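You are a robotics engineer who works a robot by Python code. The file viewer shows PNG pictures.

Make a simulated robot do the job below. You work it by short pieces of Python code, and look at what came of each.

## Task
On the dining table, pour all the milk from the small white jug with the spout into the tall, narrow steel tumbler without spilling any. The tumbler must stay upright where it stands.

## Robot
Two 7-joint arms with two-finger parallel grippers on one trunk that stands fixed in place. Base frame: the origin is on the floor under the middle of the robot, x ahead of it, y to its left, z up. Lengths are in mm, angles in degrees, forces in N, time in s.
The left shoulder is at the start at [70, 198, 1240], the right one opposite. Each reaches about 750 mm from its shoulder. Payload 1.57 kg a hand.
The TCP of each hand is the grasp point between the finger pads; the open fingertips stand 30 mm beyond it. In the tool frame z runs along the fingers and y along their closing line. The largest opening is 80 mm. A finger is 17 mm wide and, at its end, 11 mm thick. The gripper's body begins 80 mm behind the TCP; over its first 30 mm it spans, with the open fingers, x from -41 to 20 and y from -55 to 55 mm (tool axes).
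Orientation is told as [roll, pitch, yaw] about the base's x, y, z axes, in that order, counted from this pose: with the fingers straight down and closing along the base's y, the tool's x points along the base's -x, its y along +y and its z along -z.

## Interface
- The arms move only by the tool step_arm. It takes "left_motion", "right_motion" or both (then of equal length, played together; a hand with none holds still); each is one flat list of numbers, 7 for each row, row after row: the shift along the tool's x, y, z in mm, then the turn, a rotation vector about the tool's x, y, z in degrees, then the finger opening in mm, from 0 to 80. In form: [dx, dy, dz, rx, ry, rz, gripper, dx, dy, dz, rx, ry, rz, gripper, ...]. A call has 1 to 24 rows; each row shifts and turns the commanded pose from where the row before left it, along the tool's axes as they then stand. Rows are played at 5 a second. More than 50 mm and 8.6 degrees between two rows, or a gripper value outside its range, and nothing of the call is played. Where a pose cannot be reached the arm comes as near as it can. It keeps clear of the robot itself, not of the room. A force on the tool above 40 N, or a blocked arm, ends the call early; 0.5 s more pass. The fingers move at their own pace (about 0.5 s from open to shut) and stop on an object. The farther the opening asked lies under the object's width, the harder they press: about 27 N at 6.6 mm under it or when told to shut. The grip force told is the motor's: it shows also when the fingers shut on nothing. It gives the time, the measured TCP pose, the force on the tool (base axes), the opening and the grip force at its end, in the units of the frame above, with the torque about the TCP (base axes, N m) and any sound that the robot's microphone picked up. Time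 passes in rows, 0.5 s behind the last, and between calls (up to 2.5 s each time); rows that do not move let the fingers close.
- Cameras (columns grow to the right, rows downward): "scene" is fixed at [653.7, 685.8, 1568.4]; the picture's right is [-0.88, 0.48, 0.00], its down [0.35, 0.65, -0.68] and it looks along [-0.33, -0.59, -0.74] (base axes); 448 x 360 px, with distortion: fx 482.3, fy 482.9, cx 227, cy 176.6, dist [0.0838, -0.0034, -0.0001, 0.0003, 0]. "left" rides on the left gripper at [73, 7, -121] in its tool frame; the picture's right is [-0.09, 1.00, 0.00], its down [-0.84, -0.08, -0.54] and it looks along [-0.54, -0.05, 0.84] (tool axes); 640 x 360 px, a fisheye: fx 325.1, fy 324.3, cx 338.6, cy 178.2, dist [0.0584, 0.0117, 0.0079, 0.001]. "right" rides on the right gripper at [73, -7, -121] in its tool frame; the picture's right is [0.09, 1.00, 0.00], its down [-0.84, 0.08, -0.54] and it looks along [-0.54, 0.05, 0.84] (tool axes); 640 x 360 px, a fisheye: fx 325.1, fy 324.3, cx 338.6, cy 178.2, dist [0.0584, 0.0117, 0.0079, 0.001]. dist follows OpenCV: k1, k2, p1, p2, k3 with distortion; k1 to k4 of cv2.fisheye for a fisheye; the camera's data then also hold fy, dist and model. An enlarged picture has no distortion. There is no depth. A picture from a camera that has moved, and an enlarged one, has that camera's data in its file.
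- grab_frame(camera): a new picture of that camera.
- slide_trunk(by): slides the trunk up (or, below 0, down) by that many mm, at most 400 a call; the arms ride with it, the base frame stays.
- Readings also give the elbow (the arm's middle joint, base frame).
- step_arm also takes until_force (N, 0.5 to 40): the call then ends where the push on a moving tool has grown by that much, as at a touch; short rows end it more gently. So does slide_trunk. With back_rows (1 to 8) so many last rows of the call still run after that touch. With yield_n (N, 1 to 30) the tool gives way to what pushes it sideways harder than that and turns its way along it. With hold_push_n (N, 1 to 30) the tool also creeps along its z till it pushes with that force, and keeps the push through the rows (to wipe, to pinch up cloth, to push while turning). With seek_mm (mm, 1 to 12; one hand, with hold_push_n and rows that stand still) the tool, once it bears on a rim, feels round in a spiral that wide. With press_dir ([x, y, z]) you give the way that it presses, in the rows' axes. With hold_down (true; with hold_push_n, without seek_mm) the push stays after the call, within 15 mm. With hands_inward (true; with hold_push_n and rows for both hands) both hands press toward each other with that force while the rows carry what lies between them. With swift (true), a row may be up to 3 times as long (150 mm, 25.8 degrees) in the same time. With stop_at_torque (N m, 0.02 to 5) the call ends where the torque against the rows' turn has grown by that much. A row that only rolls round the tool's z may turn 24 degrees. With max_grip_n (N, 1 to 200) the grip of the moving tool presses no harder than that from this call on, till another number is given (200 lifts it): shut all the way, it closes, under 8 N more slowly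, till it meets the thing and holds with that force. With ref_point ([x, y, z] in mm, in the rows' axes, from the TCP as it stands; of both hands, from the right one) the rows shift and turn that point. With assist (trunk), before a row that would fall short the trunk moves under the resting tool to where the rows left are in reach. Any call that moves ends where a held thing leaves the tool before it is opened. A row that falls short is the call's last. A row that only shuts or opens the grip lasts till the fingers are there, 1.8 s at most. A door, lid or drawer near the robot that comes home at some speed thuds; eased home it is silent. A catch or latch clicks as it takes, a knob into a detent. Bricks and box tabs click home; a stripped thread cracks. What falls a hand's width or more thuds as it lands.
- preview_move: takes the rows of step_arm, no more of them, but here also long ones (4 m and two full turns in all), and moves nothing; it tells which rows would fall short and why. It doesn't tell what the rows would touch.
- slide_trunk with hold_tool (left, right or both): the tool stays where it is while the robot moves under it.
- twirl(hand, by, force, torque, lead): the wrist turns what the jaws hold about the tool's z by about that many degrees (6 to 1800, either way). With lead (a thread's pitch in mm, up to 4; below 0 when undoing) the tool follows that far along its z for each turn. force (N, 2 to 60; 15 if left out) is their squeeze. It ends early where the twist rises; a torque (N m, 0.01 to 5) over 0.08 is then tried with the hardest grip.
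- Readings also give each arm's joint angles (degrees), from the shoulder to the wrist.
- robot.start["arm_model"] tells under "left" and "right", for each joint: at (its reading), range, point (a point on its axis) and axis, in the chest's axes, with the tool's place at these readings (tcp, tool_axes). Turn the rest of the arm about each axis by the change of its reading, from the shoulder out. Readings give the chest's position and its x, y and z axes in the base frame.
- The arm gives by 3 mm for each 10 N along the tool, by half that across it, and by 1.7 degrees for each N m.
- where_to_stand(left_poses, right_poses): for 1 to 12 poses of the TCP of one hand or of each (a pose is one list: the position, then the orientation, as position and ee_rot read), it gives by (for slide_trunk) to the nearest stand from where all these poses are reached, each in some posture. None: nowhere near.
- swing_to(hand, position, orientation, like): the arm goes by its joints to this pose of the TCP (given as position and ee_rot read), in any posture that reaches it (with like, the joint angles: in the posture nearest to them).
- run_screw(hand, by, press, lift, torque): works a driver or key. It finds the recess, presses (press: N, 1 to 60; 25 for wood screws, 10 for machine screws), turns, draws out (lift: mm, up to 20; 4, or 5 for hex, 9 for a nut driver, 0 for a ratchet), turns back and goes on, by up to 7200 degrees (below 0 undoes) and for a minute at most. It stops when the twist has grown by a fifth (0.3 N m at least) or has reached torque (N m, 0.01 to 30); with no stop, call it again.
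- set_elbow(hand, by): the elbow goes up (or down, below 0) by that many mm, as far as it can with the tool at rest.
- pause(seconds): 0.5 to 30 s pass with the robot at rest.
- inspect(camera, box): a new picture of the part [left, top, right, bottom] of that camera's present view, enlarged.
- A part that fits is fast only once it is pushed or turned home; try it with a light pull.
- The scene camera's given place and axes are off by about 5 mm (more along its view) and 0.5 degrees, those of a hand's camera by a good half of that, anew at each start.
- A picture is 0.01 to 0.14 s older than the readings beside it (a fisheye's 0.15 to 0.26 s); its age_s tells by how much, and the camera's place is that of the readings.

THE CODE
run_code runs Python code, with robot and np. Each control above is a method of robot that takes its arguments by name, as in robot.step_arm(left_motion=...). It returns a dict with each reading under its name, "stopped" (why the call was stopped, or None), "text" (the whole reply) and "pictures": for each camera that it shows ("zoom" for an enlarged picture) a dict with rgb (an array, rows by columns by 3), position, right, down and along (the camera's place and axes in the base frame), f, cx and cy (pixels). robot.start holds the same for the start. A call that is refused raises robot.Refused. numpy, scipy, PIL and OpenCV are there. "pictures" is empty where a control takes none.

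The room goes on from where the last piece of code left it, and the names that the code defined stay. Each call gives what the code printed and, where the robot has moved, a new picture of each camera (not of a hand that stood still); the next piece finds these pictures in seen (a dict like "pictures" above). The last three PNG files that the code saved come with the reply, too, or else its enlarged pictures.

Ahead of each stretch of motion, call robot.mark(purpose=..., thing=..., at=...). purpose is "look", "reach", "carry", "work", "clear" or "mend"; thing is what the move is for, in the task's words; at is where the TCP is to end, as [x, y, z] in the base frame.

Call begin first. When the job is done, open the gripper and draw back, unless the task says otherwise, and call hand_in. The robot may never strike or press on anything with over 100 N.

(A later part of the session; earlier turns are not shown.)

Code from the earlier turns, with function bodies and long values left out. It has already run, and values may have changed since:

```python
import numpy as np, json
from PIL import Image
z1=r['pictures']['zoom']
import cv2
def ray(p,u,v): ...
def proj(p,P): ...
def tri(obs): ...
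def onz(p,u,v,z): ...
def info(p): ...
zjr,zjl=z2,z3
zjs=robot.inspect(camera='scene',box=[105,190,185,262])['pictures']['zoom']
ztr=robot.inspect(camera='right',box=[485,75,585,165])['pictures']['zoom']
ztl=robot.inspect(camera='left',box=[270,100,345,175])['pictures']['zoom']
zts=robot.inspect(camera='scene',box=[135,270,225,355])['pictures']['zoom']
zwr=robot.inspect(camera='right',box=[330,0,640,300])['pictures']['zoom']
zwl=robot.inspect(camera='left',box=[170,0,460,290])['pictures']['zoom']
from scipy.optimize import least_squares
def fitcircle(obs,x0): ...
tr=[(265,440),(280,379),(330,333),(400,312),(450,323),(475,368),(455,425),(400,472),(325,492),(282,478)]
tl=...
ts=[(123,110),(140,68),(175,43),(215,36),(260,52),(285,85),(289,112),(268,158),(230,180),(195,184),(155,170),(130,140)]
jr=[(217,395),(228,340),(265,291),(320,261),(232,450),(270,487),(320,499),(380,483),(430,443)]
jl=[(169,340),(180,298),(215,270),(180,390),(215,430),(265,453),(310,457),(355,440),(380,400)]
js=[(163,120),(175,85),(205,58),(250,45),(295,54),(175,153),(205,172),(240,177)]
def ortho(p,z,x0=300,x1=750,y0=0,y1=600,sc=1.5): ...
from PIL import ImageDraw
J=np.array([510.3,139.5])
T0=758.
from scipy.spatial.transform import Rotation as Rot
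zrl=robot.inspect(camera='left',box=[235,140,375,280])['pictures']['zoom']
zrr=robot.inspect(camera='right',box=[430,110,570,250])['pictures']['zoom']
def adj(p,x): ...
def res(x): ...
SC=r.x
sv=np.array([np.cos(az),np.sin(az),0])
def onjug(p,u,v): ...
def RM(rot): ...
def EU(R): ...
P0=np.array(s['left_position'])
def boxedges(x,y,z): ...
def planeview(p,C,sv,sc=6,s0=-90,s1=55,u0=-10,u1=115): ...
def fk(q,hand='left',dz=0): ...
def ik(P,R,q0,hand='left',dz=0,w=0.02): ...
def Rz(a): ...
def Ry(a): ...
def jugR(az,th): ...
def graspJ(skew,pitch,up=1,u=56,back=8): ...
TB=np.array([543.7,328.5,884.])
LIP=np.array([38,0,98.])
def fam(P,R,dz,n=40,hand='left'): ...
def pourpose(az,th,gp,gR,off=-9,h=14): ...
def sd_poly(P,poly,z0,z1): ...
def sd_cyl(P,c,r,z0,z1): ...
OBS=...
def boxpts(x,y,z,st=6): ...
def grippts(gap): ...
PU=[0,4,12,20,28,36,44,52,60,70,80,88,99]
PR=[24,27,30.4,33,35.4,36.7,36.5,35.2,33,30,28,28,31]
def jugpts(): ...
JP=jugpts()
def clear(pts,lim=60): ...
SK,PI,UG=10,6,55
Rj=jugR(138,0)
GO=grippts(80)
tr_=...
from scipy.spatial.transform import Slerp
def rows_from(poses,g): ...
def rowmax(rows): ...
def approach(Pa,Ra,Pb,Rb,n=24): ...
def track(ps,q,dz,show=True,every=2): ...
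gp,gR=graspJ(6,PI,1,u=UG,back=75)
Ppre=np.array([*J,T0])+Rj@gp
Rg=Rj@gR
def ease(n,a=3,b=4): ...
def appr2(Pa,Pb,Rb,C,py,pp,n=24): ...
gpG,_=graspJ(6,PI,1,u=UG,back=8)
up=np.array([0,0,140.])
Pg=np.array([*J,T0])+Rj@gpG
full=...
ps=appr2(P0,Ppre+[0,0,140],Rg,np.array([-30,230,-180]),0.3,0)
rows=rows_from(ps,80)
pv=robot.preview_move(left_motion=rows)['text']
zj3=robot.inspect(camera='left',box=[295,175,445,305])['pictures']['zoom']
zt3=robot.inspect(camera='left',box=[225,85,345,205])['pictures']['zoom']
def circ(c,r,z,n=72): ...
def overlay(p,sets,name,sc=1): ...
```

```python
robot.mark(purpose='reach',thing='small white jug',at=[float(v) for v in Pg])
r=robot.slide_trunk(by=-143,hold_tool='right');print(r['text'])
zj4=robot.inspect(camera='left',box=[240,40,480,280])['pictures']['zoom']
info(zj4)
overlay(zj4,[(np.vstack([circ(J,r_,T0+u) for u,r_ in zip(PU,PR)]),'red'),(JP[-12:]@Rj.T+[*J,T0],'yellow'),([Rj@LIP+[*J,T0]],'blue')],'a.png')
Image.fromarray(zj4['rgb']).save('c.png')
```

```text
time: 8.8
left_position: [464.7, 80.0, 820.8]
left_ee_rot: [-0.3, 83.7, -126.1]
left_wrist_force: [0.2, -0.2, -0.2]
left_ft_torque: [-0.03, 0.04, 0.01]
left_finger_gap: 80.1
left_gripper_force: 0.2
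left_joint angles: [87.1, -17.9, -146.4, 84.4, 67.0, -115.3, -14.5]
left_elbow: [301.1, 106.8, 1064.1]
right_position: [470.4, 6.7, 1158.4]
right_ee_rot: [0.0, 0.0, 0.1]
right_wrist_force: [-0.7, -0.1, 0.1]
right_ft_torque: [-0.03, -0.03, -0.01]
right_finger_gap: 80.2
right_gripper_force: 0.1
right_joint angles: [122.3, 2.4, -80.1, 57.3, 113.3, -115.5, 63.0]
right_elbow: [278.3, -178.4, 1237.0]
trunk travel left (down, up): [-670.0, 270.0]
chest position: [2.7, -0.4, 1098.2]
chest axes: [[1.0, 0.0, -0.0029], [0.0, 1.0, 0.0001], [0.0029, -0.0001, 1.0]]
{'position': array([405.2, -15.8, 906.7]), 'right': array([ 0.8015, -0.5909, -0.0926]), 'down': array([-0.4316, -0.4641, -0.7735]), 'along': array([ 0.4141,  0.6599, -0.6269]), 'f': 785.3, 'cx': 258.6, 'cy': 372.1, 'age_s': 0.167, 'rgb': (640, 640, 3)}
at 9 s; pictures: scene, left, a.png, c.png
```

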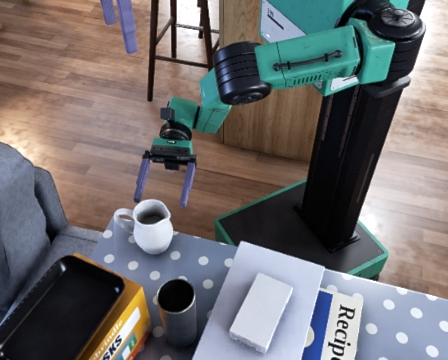

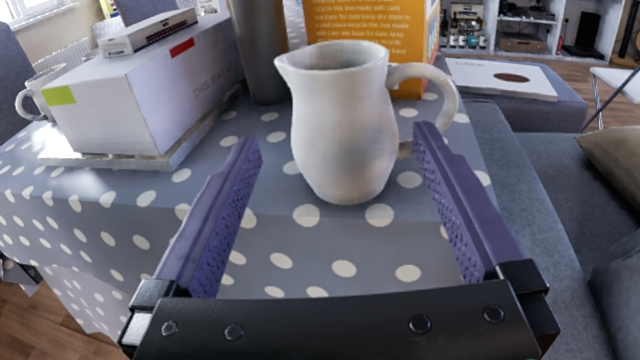

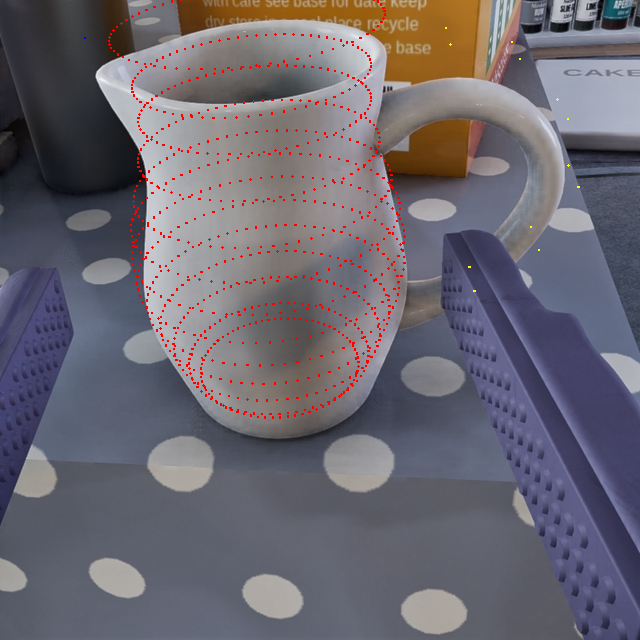

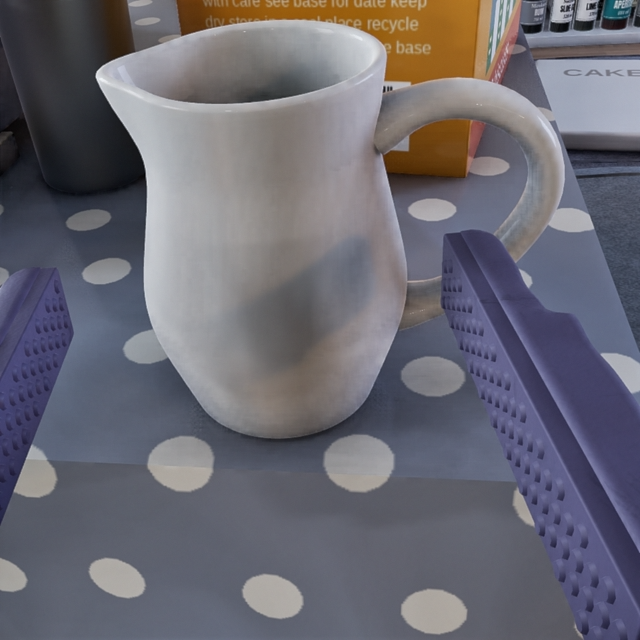

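```python
zw4=robot.inspect(camera='left',box=[200,0,500,260])['pictures']['zoom']
zf4=robot.inspect(camera='left',box=[225,105,455,200])['pictures']['zoom']
from scipy import ndimage as ndi
def dots(p,pa,z=755):
    g=cv2.GaussianBlur(p['rgb'].astype(np.float32),(0,0),1.0)
    f=g[...,0]+0.7*(g[...,0]-g[...,2])
    res=[]
    for th in range(50,240,8):
        cs,_=cv2.findContours((f>th).astype(np.uint8),cv2.RETR_LIST,cv2.CHAIN_APPROX_NONE)
        for c in cs:
            if len(c)<25 or len(c)>400: continue
            c=c[:,0].astype(float)
            if c.min()<2 or c[:,0].max()>p['rgb'].shape[1]-3 or c[:,1].max()>p['rgb'].shape[0]-3: continue
            d=((c[:,0]-pa['cx'])/pa['f'])[:,None]*pa['right']+((c[:,1]-pa['cy'])/pa['f'])[:,None]*pa['down']+pa['along']
            W=pa['position']+d*((z-pa['position'][2])/d[:,2])[:,None]
            A=np.c_[2*W[:,:2],np.ones(len(W))];x=np.linalg.lstsq(A,(W[:,:2]**2).sum(1),rcond=None)[0]
            rr=np.linalg.norm(W[:,:2]-x[:2],axis=1)
            if 7<rr.mean()<11.5 and rr.std()<.42: res.append(x[:2])
    out=[]
    while res:
        a=np.array(res);m=np.linalg.norm(a-a[0],axis=1)<5
        if m.sum()>=2: c=np.median(a[m],0);out.append((c,proj(pa,[*c,z])[0]))
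        res=list(a[~m])
    return out
views=[('R',zjr),('R',ztr),('R',zwr),('R',zrr),('L',zjl),('L',ztl),('L',zwl),('L',zrl),('S',z1),('S',zjs),('S',zts),('L',zj3),('L',zt3),('L',zj4),('L',zw4)]
D=[]
for i,(c,p) in enumerate(views):
    dd=dots(p,adj(p,SC) if c=='S' else p);print(i,c,len(dd),[tuple(a.round().astype(int).tolist()) for a,_ in dd][:14])
    D+=[(i,a,uv) for a,uv in dd]
```

```text
0 R 5 [(555, 255), (501, 241), (602, 132), (587, 222), (447, 223)]
1 R 2 [(515, 285), (680, 483)]
2 R 18 [(723, 491), (515, 285), (555, 255), (501, 241), (714, 588), (680, 482), (449, 637), (462, 270), (587, 221), (406, 249), (369, 241), (586, 76), (447, 222), (585, 635)]
3 R 7 [(736, 548), (723, 491), (691, 537), (680, 483), (846, 587), (555, 255), (587, 221)]
4 L 2 [(542, 204), (490, 183)]
5 L 4 [(588, 360), (517, 283), (645, 376), (557, 253)]
6 L 31 [(697, 400), (683, 482), (663, 430), (517, 283), (817, 480), (779, 509), (645, 376), (620, 460), (760, 463), (556, 252), (502, 238), (727, 491), (710, 439), (589, 218)]
7 L 6 [(663, 431), (697, 399), (645, 376), (711, 440), (751, 418), (589, 219)]
8 S 7 [(460, 268), (487, 182), (539, 204), (601, 127), (567, 164), (445, 219), (585, 71)]
9 S 2 [(487, 183), (585, 71)]
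10 S 2 [(460, 268), (539, 204)]
11 L 2 [(624, 185), (547, 111)]
12 L 3 [(692, 537), (716, 588), (733, 638)]
13 L 4 [(513, 276), (543, 107), (499, 233), (617, 179)]
14 L 5 [(513, 276), (543, 107), (499, 233), (461, 262), (617, 179)]
at 9 s; pictures: 057_zoom.png, 058_zoom.png
```

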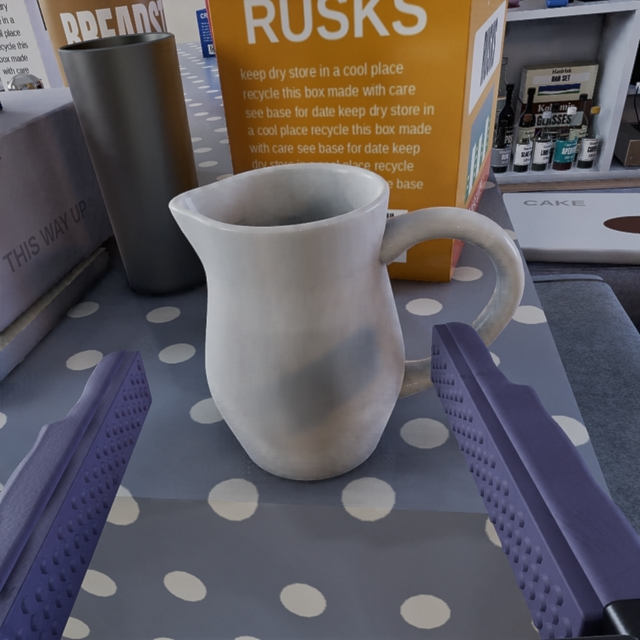

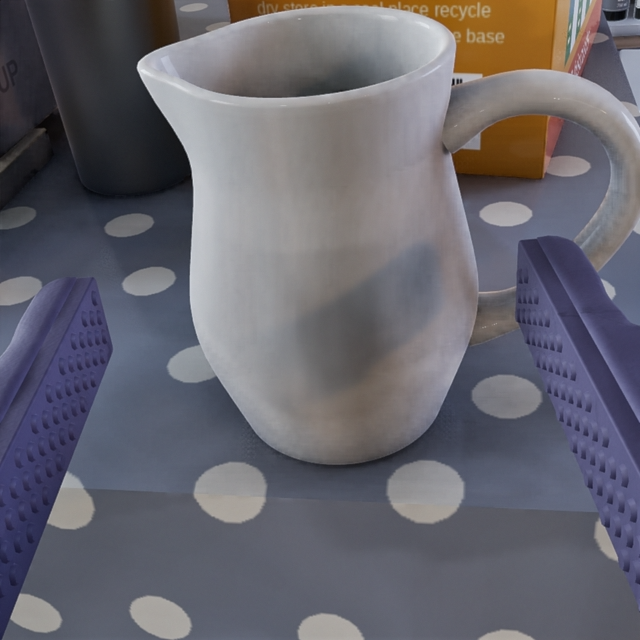

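```python
D2=list(D)
for i,uvs in [(11,[(104,60),(234,95),(24,275),(518,101)]),(12,[(510,506),(182,626)]),(14,[(233,499),(369,498),(425,307),(84,309)])]:
    for uv in uvs: D2.append((i,onz(views[i][1],*uv,754)[:2],np.array(uv,float)))
cl=[];ids=[]
for i,a,uv in D2:
    for k,c in enumerate(cl):
        if np.linalg.norm(c-a)<15: ids.append(k);break
    else: cl.append(a);ids.append(len(cl)-1)
cnt=np.bincount(ids);keep=[k for k in range(len(cl)) if cnt[k]>1]
OB=[(i,keep.index(k),uv) for (i,a,uv),k in zip(D2,ids) if k in keep]
def adjc(p,x):
    q=dict(p);B=np.stack([p['right'],p['down'],p['along']],1)
    q['position']=p['position']+B@x[:3];B2=B@Rot.from_rotvec(np.radians(x[3:])).as_matrix()
    q['right'],q['down'],q['along']=B2.T;return q
j3=[(170,133),(205,121),(245,117),(300,127),(345,152),(372,187),(380,220)]
j4=[(215,27),(260,20),(305,19),(345,25),(375,37),(386,52)]
t3=[(156,141),(175,109),(230,79),(310,65),(370,72),(402,103),(370,148),(310,174),(240,180),(180,170)]
t4=[(59,47),(85,39),(130,33),(165,32),(174,35)]
spo=[(0,(468,277)),(4,(331,262)),(9,(348,135)),(11,(53,220)),(13,(96,75))]
def resid(x):
    cam={'L':x[0:6],'R':x[6:12],'S':x[12:18]};tz=x[18];jc=x[19:23];tc=x[23:27];sp=x[27:30];dd=x[30:].reshape(-1,2)
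    V=[adjc(p,cam[c]) for c,p in views];o=[]
    def pe(p,P,uv):
        dist=(P-p['position'])@p['along'];return list((proj(p,P)[0]-uv)/p['f']*dist/(0.3+dist/1000))
    for i,k,uv in OB:o+=pe(V[i],np.r_[dd[k],tz],uv)
    for i,uv in spo:o+=pe(V[i],sp,uv)
    for c,obs in [(jc,[(0,jr),(4,jl),(9,js),(11,j3),(13,j4)]),(tc,[(1,tr),(5,tl),(10,ts),(12,t3),(14,t4)])]:
        for i,pts in obs:
            for uv in pts:
                oo,d=ray(V[i],*uv);P=oo+d*(c[2]-oo[2])/d[2];n=P[:2]-c[:2];e=np.linalg.norm(n)-c[3];n/=np.linalg.norm(n)
                o.append(e*abs(d[2])/np.hypot(d[2],d[:2]@n)/1.0)
    return o+list(x[0:3]/2.5)+list(x[3:6]/.3)+list(x[6:9]/3)+list(x[9:12]/.3)+list(x[12:15]/7)+list(x[15:18]/.5)
x0=np.r_[np.zeros(18),755,510,139.5,855,31,544,328,882,29.4,482,165,853,np.array([cl[k] for k in keep]).ravel()]
rr=least_squares(resid,x0,loss='soft_l1');X=rr.x
np.set_printoptions(suppress=True,linewidth=150)
print(X[:18].reshape(3,6).round(2),X[18:30].round(1),np.sqrt((rr.fun**2).mean()),np.abs(rr.fun).max())
CAM={'left':X[0:6],'right':X[6:12],'scene':X[12:18]}
Pn=np.array(r['left_position']);Rn=RM(r['left_ee_rot'])
fe=np.vstack([np.linspace(a,b,25) for bx in [((-8.5,8.5),(40,51),(-10,30)),((-8.5,8.5),(-51,-40),(-10,30))] for a,b in boxedges(*bx)])
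J=X[19:21];T0=X[18]
overlay(adjc(zw4,CAM['left']),[(np.vstack([circ(J,r_,T0+u) for u,r_ in zip(PU,PR)]),'red'),(fe@Rn.T+Pn,'yellow'),(circ(X[23:25],X[26],X[25]),'red')],'a.png',2)
```

```text
[[ 4.14  0.67 -0.58 -0.12  0.23  0.14]
 [-4.01  3.68 -1.8  -0.13 -0.13  0.16]
 [-5.86  7.45 -2.81 -0.87  0.37 -0.11]] [745.5 517.8 140.  845.9  31.8 551.9 333.3 876.   30.1 488.7 166.8 844.4] 0.3732636650002561 1.7328831833424851
at 9 s; pictures: a.png
```

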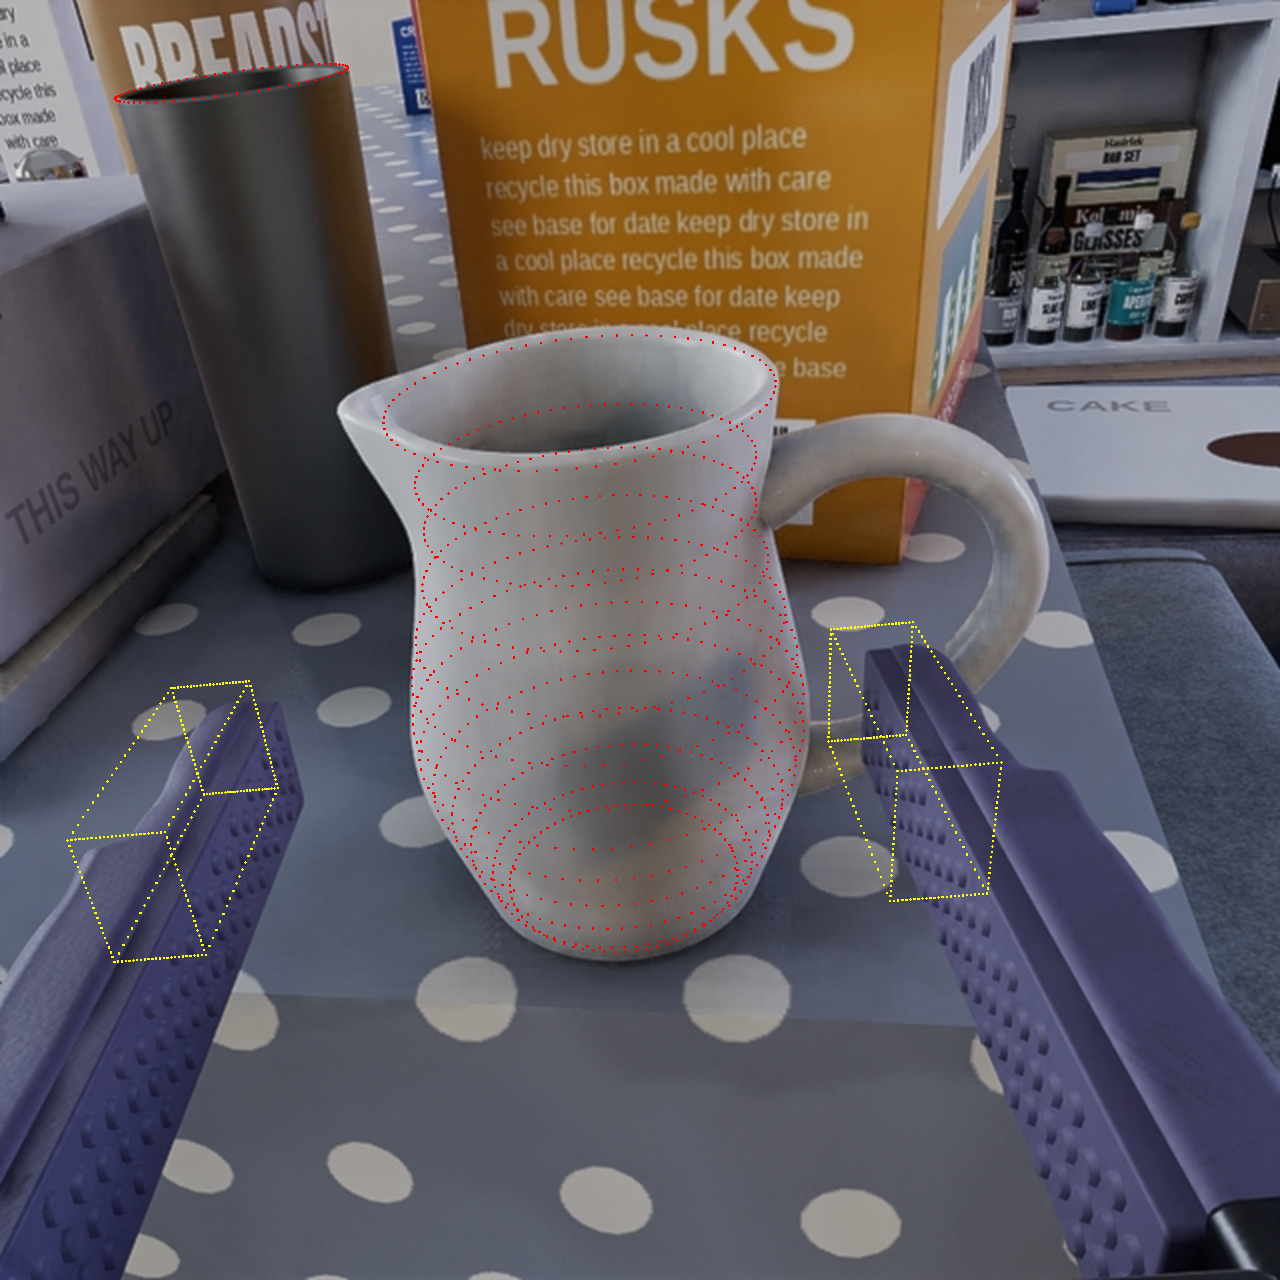

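```python
zfa=robot.inspect(camera='left',box=[215,125,275,185])['pictures']['zoom']
zfb=robot.inspect(camera='left',box=[400,112,460,172])['pictures']['zoom']
overlay(zfa,[(fe@Rn.T+Pn,'yellow')],'a.png');overlay(zfb,[(fe@Rn.T+Pn,'yellow')],'b.png')
zr4=robot.inspect(camera='right',box=[340,10,480,130])['pictures']['zoom']
overlay(zr4,[(fe@Rn.T+Pn,'yellow')],'c.png')
```

```text
at 9 s; pictures: a.png, b.png, c.png
```

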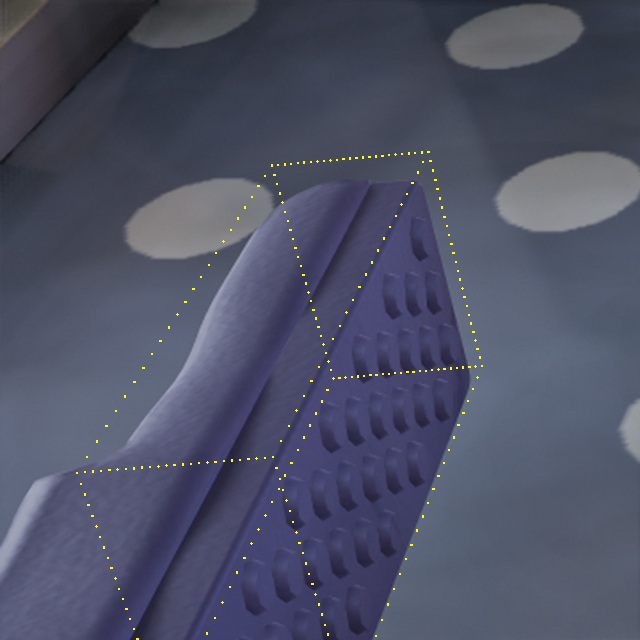

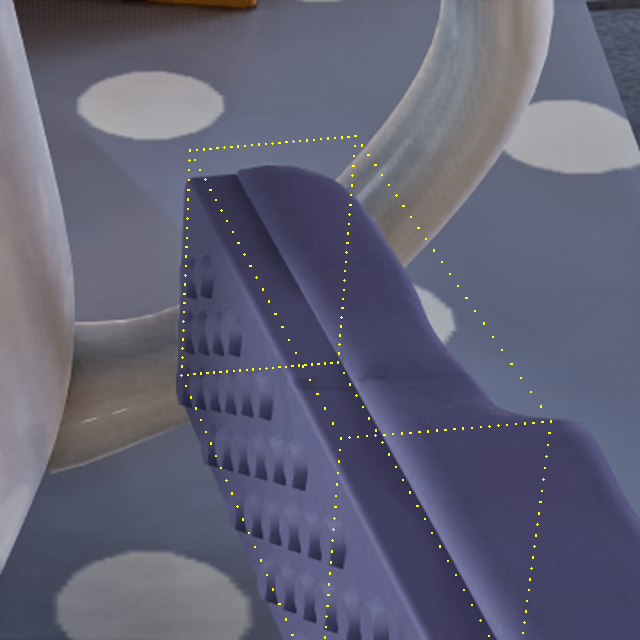

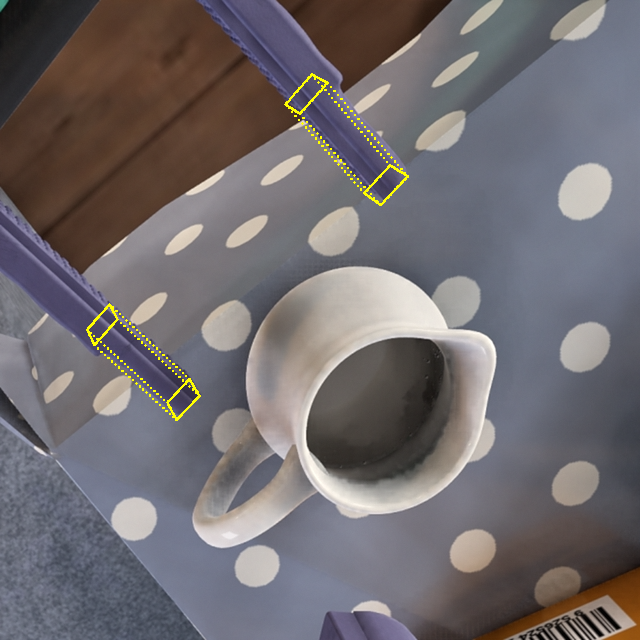

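```python
fo=[(zfa,(8.3,-40,29.5),(420,182)),(zfa,(-8.3,-40,29.5),(471,385)),(zfb,(8.3,40,29.5),(187,180)),(zfb,(-8.3,40,29.5),(176,397))]
def resid(x):
    cam={'L':x[0:6],'R':x[6:12],'S':x[12:18]};tz=x[18];jc=x[19:23];tc=x[23:27];sp=x[27:30];e0=x[30:36];e1=x[36:42];dd=x[42:].reshape(-1,2)
    V=[adjc(p,cam[c]) for c,p in views];o=[]
    for i in (4,5,6,7):V[i]=adj(V[i],e0)
    for i in (11,12):V[i]=adj(V[i],e1)
    def pe(p,P,uv):
        dist=(P-p['position'])@p['along'];return list((proj(p,P)[0]-uv)/p['f']*dist/(0.3+dist/1000))
    for p,pt,uv in fo:o+=pe(adjc(p,cam['L']),Pn+Rn@pt,uv)
    for i,k,uv in OB:o+=pe(V[i],np.r_[dd[k],tz],uv)
    for i,uv in spo:o+=pe(V[i],sp,uv)
    for c,obs in [(jc,[(0,jr),(4,jl),(9,js),(11,j3),(13,j4)]),(tc,[(1,tr),(5,tl),(10,ts),(12,t3),(14,t4)])]:
        for i,pts in obs:
            for uv in pts:
                oo,d=ray(V[i],*uv);P=oo+d*(c[2]-oo[2])/d[2];n=P[:2]-c[:2];e=np.linalg.norm(n)-c[3];n/=np.linalg.norm(n)
                o.append(e*abs(d[2])/np.hypot(d[2],d[:2]@n)/1.0)
    return o+list(x[0:3]/2.5)+list(x[3:6]/.3)+list(x[6:9]/4)+list(x[9:12]/.4)+list(x[12:15]/7)+list(x[15:18]/.5)+list(e0[:3]/3)+list(e0[3:]/.3)+list(e1[:3]/.7)+list(e1[3:]/.1)
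x0=np.r_[np.zeros(18),X[18:30],np.zeros(12),X[30:]]
rr=least_squares(resid,x0,loss='soft_l1');X2=rr.x
print(X2[:18].reshape(3,6).round(2),X2[30:42].reshape(2,6).round(2),X2[18:30].round(1),np.sqrt((rr.fun**2).mean()),np.abs(rr.fun).max())
print('sd',np.sqrt(np.diag(np.linalg.inv(rr.jac.T@rr.jac)))[18:30].round(1))
CAM={'left':X2[0:6],'right':X2[6:12],'scene':X2[12:18]}
J=X2[19:21];T0=X2[18];TB=X2[23:26]
d_=X2[27:29]-J;print('spout az',np.degrees(np.arctan2(d_[1],d_[0])),np.linalg.norm(d_))
print('jug axis in tool',Rn.T@(np.r_[J,T0+55]-Pn))
overlay(adjc(zj4,CAM['left']),[(np.vstack([circ(J,r_,T0+u) for u,r_ in zip(PU,PR)]),'red'),(fe@Rn.T+Pn,'yellow')],'a.png',2)
planeview(adjc(zj4,CAM['left']),np.r_[J,T0],sv).save('h.png')
planeview(adjc(zj3,CAM['left']),np.r_[J,T0],sv).save('h2.png')
```

```text
[[ 0.03 -1.7  -0.   -0.07  0.16 -0.06]
 [-0.12  1.87 -1.62 -0.13 -0.03  0.01]
 [-1.57  5.58  1.66 -0.94  0.29 -0.24]] [[ 0.62  2.84 -0.01  0.25  0.01  0.08]
 [-0.49  0.02 -0.55 -0.04  0.05  0.02]] [748.7 514.5 143.1 848.4  31.5 547.7 334.7 878.3  29.8 485.6 169.5 846.8] 0.3319937099549134 1.884773774581244
sd [1.1 0.9 1.3 0.8 0.3 1.1 1.7 0.8 0.2 0.8 1.3 0.8]
spout az 137.60387181526076 39.17774003383472
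jug axis in tool [-8.16740588  3.53156009 81.70193412]
at 9 s; pictures: a.png, h.png, h2.png
```

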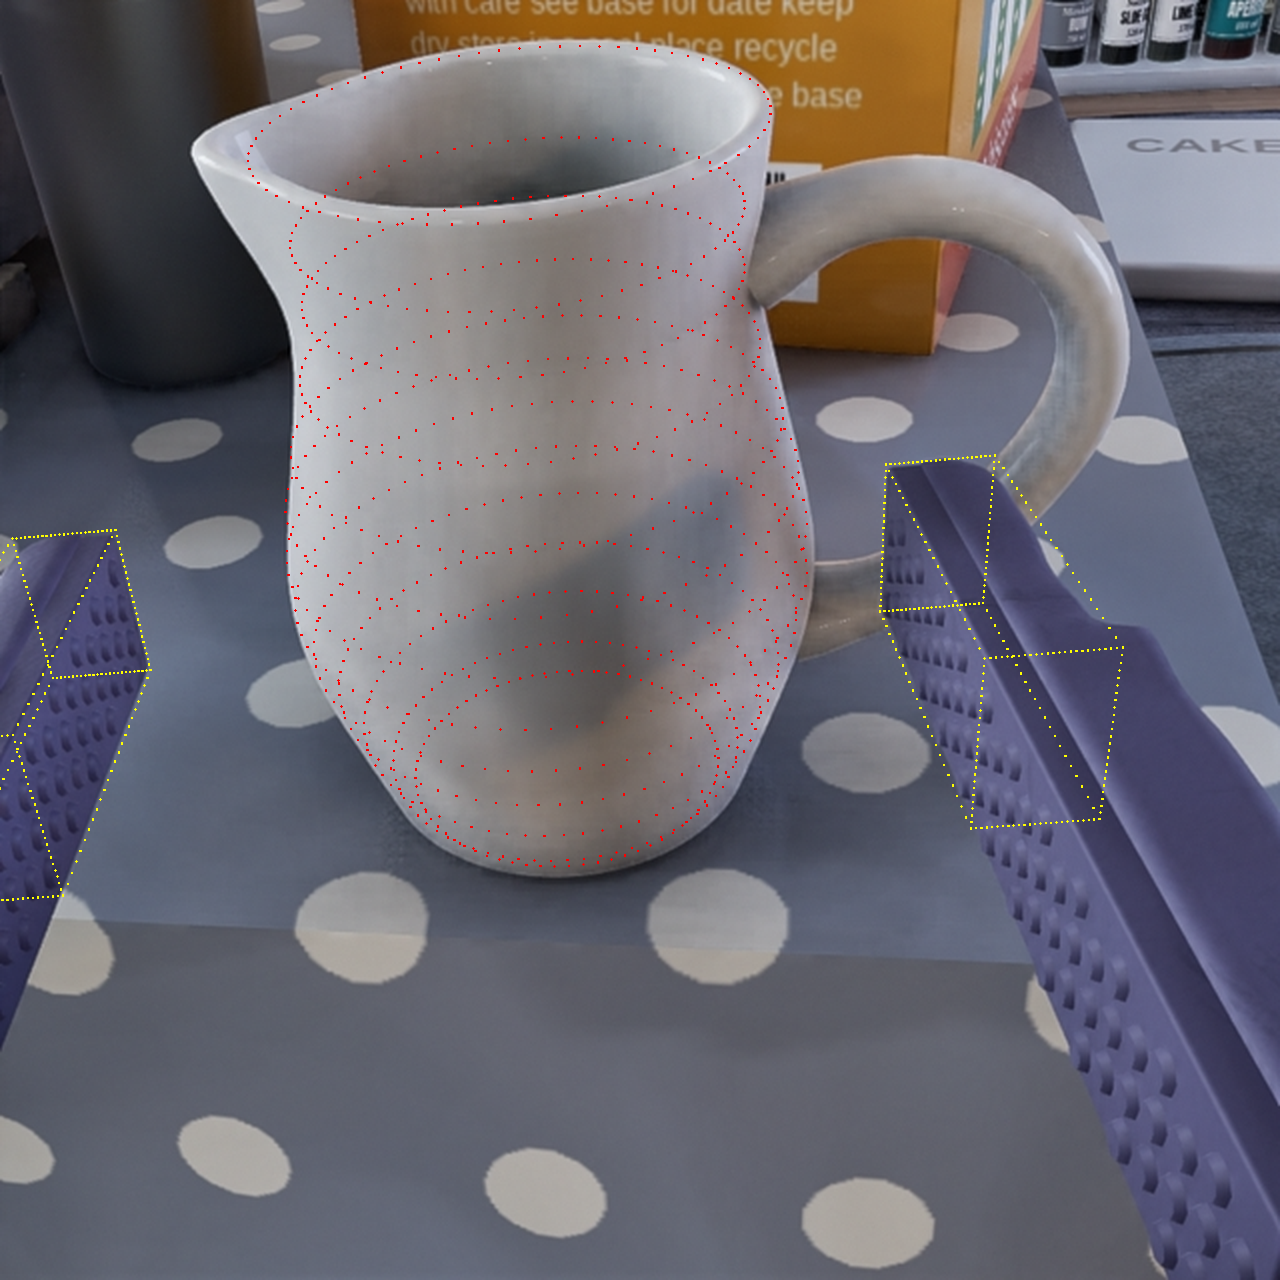

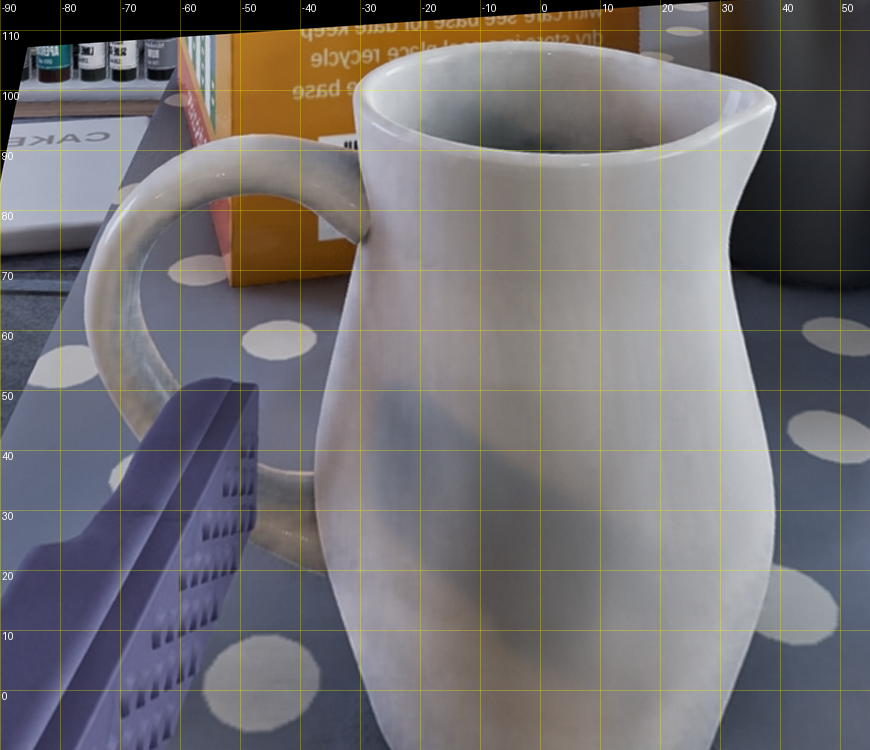

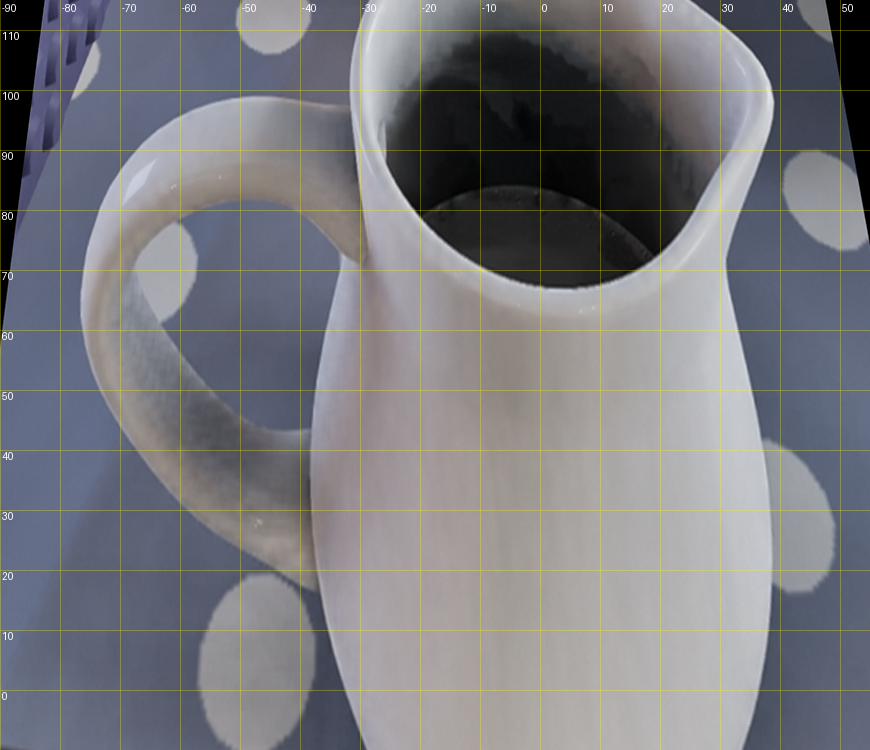

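```python
PU=[0,4,12,20,30,38,45,52,60,70,78,88,99.7];PR=[25,28,32,35.3,37.5,37.2,36,34.6,33,30.7,29.3,29.8,31.5];JP=jugpts()
LIP=np.array([38.5,0,98.5])
SH=np.array([4.5,5,-6.5])
OBS0=dict(OBS)
for k in ('rusks','tray','wbox','sbox','bread'): OBS[k]=(lambda f:(lambda P:f(P-SH)))(OBS0[k])
OBS['tumb']=lambda P:sd_cyl(P,TB[:2],30,T0,TB[2]);OBS['table']=lambda P:OBS0['table'](P-[4,4,T0-758])
AZ=137.8;Rj=jugR(AZ,0)
gpG,gR=graspJ(6,6,1,u=54,back=8)
Pg=np.r_[J,T0]+Rj@gpG;Rg=Rj@gR
dl_=Rg.T@(Pn-Pg);print(dl_)
sl=Slerp([0,1],Rot.from_matrix([Rn,Rg]));ps=[]
for a in ease(12,2,5):
    b=min(1,a/0.4);b=b*b*(3-2*b)
    ps.append((Pg+Rg@(dl_*[1-b,1-b,1-a]),sl(b).as_matrix()))
rows=rows_from(ps,80);pv=robot.preview_move(left_motion=rows)['text'];print(rowmax(rows),pv)
if pv.startswith('every'):
    robot.mark(purpose='reach',thing='small white jug',at=[float(v) for v in Pg])
    r=robot.step_arm(left_motion=rows);print(r['text'])
    Pn=np.array(r['left_position']);Rn=RM(r['left_ee_rot']);print('err',Rg.T@(Pn-Pg))
    zj5=robot.inspect(camera='left',box=[190,0,550,300])['pictures']['zoom']
    zr5=robot.inspect(camera='right',box=[360,20,480,130])['pictures']['zoom']
    zs5=robot.inspect(camera='scene',box=[100,175,200,265])['pictures']['zoom']
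```

```text
[  9.5891417   -2.96351713 -73.78521499]
(12, np.float64(8.7), np.float64(0.2)) every row is in reach
time: 11.5
left_position: [510.0, 136.7, 802.6]
left_ee_rot: [-1.9, 84.2, -128.2]
left_wrist_force: [-0.1, 0.9, -0.7]
left_ft_torque: [0.02, -0.04, -0.03]
left_finger_gap: 80.1
left_gripper_force: 0.0
left_joint angles: [82.5, -6.0, -146.6, 80.5, 51.6, -111.4, -20.8]
left_elbow: [311.7, 152.6, 1042.7]
right_position: [472.1, 6.6, 1156.8]
right_ee_rot: [0.0, 0.0, 0.1]
right_wrist_force: [-0.1, 0.1, 0.3]
right_ft_torque: [-0.02, -0.02, 0.01]
right_finger_gap: 80.2
right_gripper_force: 0.1
right_joint angles: [122.4, 2.0, -80.1, 56.5, 113.2, -115.7, 62.7]
right_elbow: [280.2, -179.3, 1234.2]
left joints allow a turn about the tool's z of: [150.0, -190.0]
trunk travel left (down, up): [-670.0, 270.0]
chest position: [4.6, 0.8, 1095.9]
chest axes: [[1.0, 0.0, -0.0029], [0.0, 1.0, 0.0], [0.0029, 0.0, 1.0]]
err [-0.93189342  0.10444366  0.22907712]
at 12 s; pictures: scene, left, 064_zoom.png, 065_zoom.png, 066_zoom.png
```

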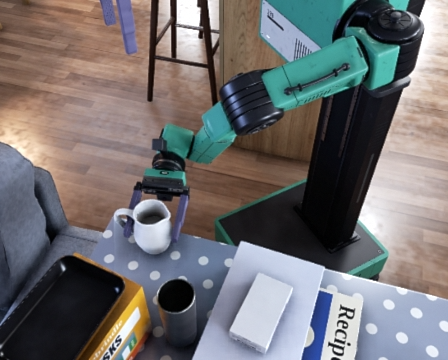

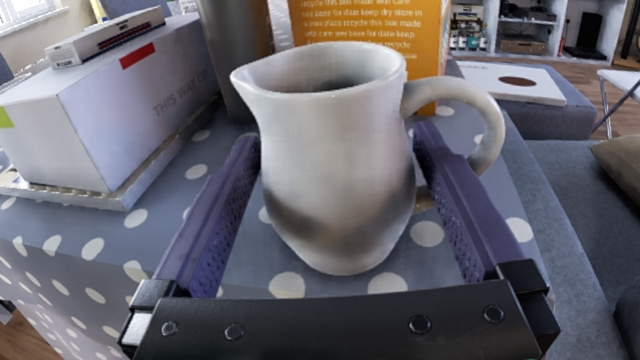

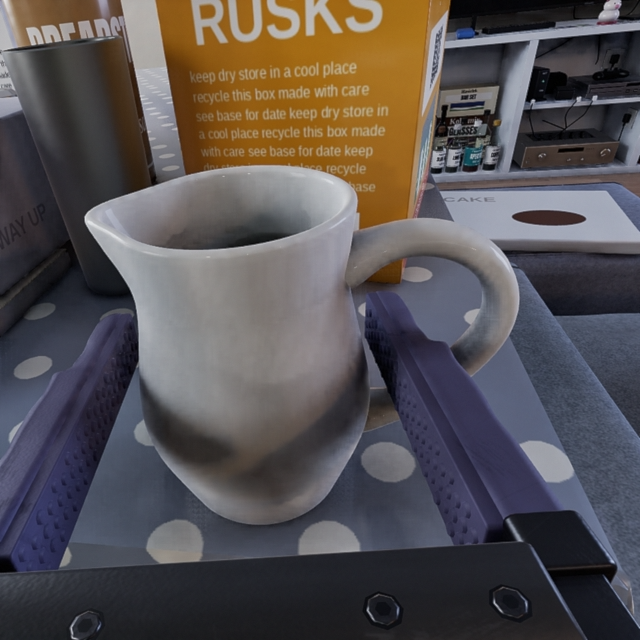

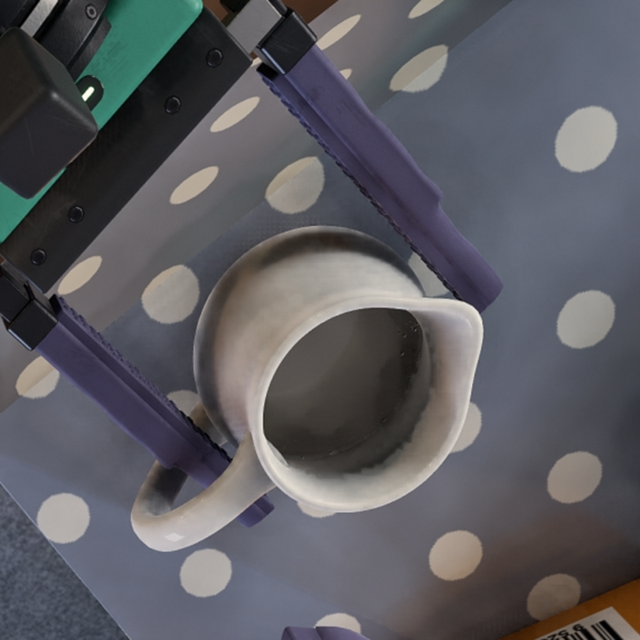

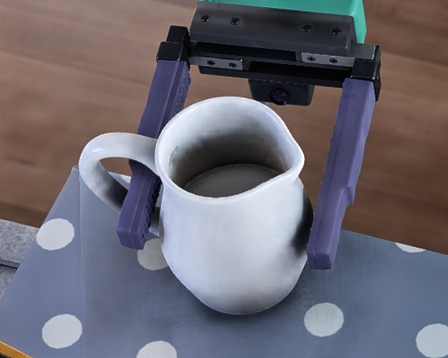

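```python
robot.mark(purpose='reach',thing='small white jug',at=[float(v) for v in Pg])
r=robot.step_arm(left_motion=[0,0,0,0,0,0,74, 0,0,0,0,0,0,68, 0,0,0,0,0,0,55]);print(r['text'])
Pn=np.array(r['left_position']);Rn=RM(r['left_ee_rot']);Pgrip,Rgrip=Pn.copy(),Rn.copy()
zj6=robot.inspect(camera='left',box=[190,0,550,300])['pictures']['zoom']
overlay(adjc(zj6,CAM['left']),[(np.vstack([circ(J,r_,T0+u) for u,r_ in zip(PU,PR)]),'red'),([Rj@LIP+[*J,T0]],'blue'),(circ(TB,29.8,TB[2]),'red')],'a.png',2)
```

```text
time: 13.1
left_position: [509.5, 134.9, 803.0]
left_ee_rot: [0.9, 84.2, -125.4]
left_wrist_force: [-0.3, -0.2, 0.1]
left_mean force: [0.07, -0.79, 0.36]
left_ft_torque: [-0.01, -0.02, -0.02]
left_finger_gap: 72.0
left_gripper_force: 26.5
left_joint angles: [82.6, -5.9, -146.5, 80.7, 51.5, -111.5, -20.5]
left_elbow: [312.6, 156.2, 1044.1]
right_position: [472.2, 6.4, 1156.8]
right_ee_rot: [0.0, 0.0, 0.1]
right_wrist_force: [-0.1, 1.0, 0.5]
right_mean force: [0.11, -0.03, -0.01]
right_ft_torque: [0.01, -0.01, 0.01]
right_finger_gap: 80.2
right_gripper_force: 0.0
right_joint angles: [122.4, 2.0, -80.0, 56.5, 113.2, -115.7, 62.7]
right_elbow: [280.2, -179.3, 1234.2]
left joints allow a turn about the tool's z of: [150.0, -190.0]
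trunk travel left (down, up): [-670.0, 270.0]
chest position: [4.7, 0.6, 1095.9]
chest axes: [[1.0, 0.0, -0.003], [0.0, 1.0, 0.0002], [0.003, -0.0002, 1.0]]
at 13 s; pictures: scene, left, a.png
```

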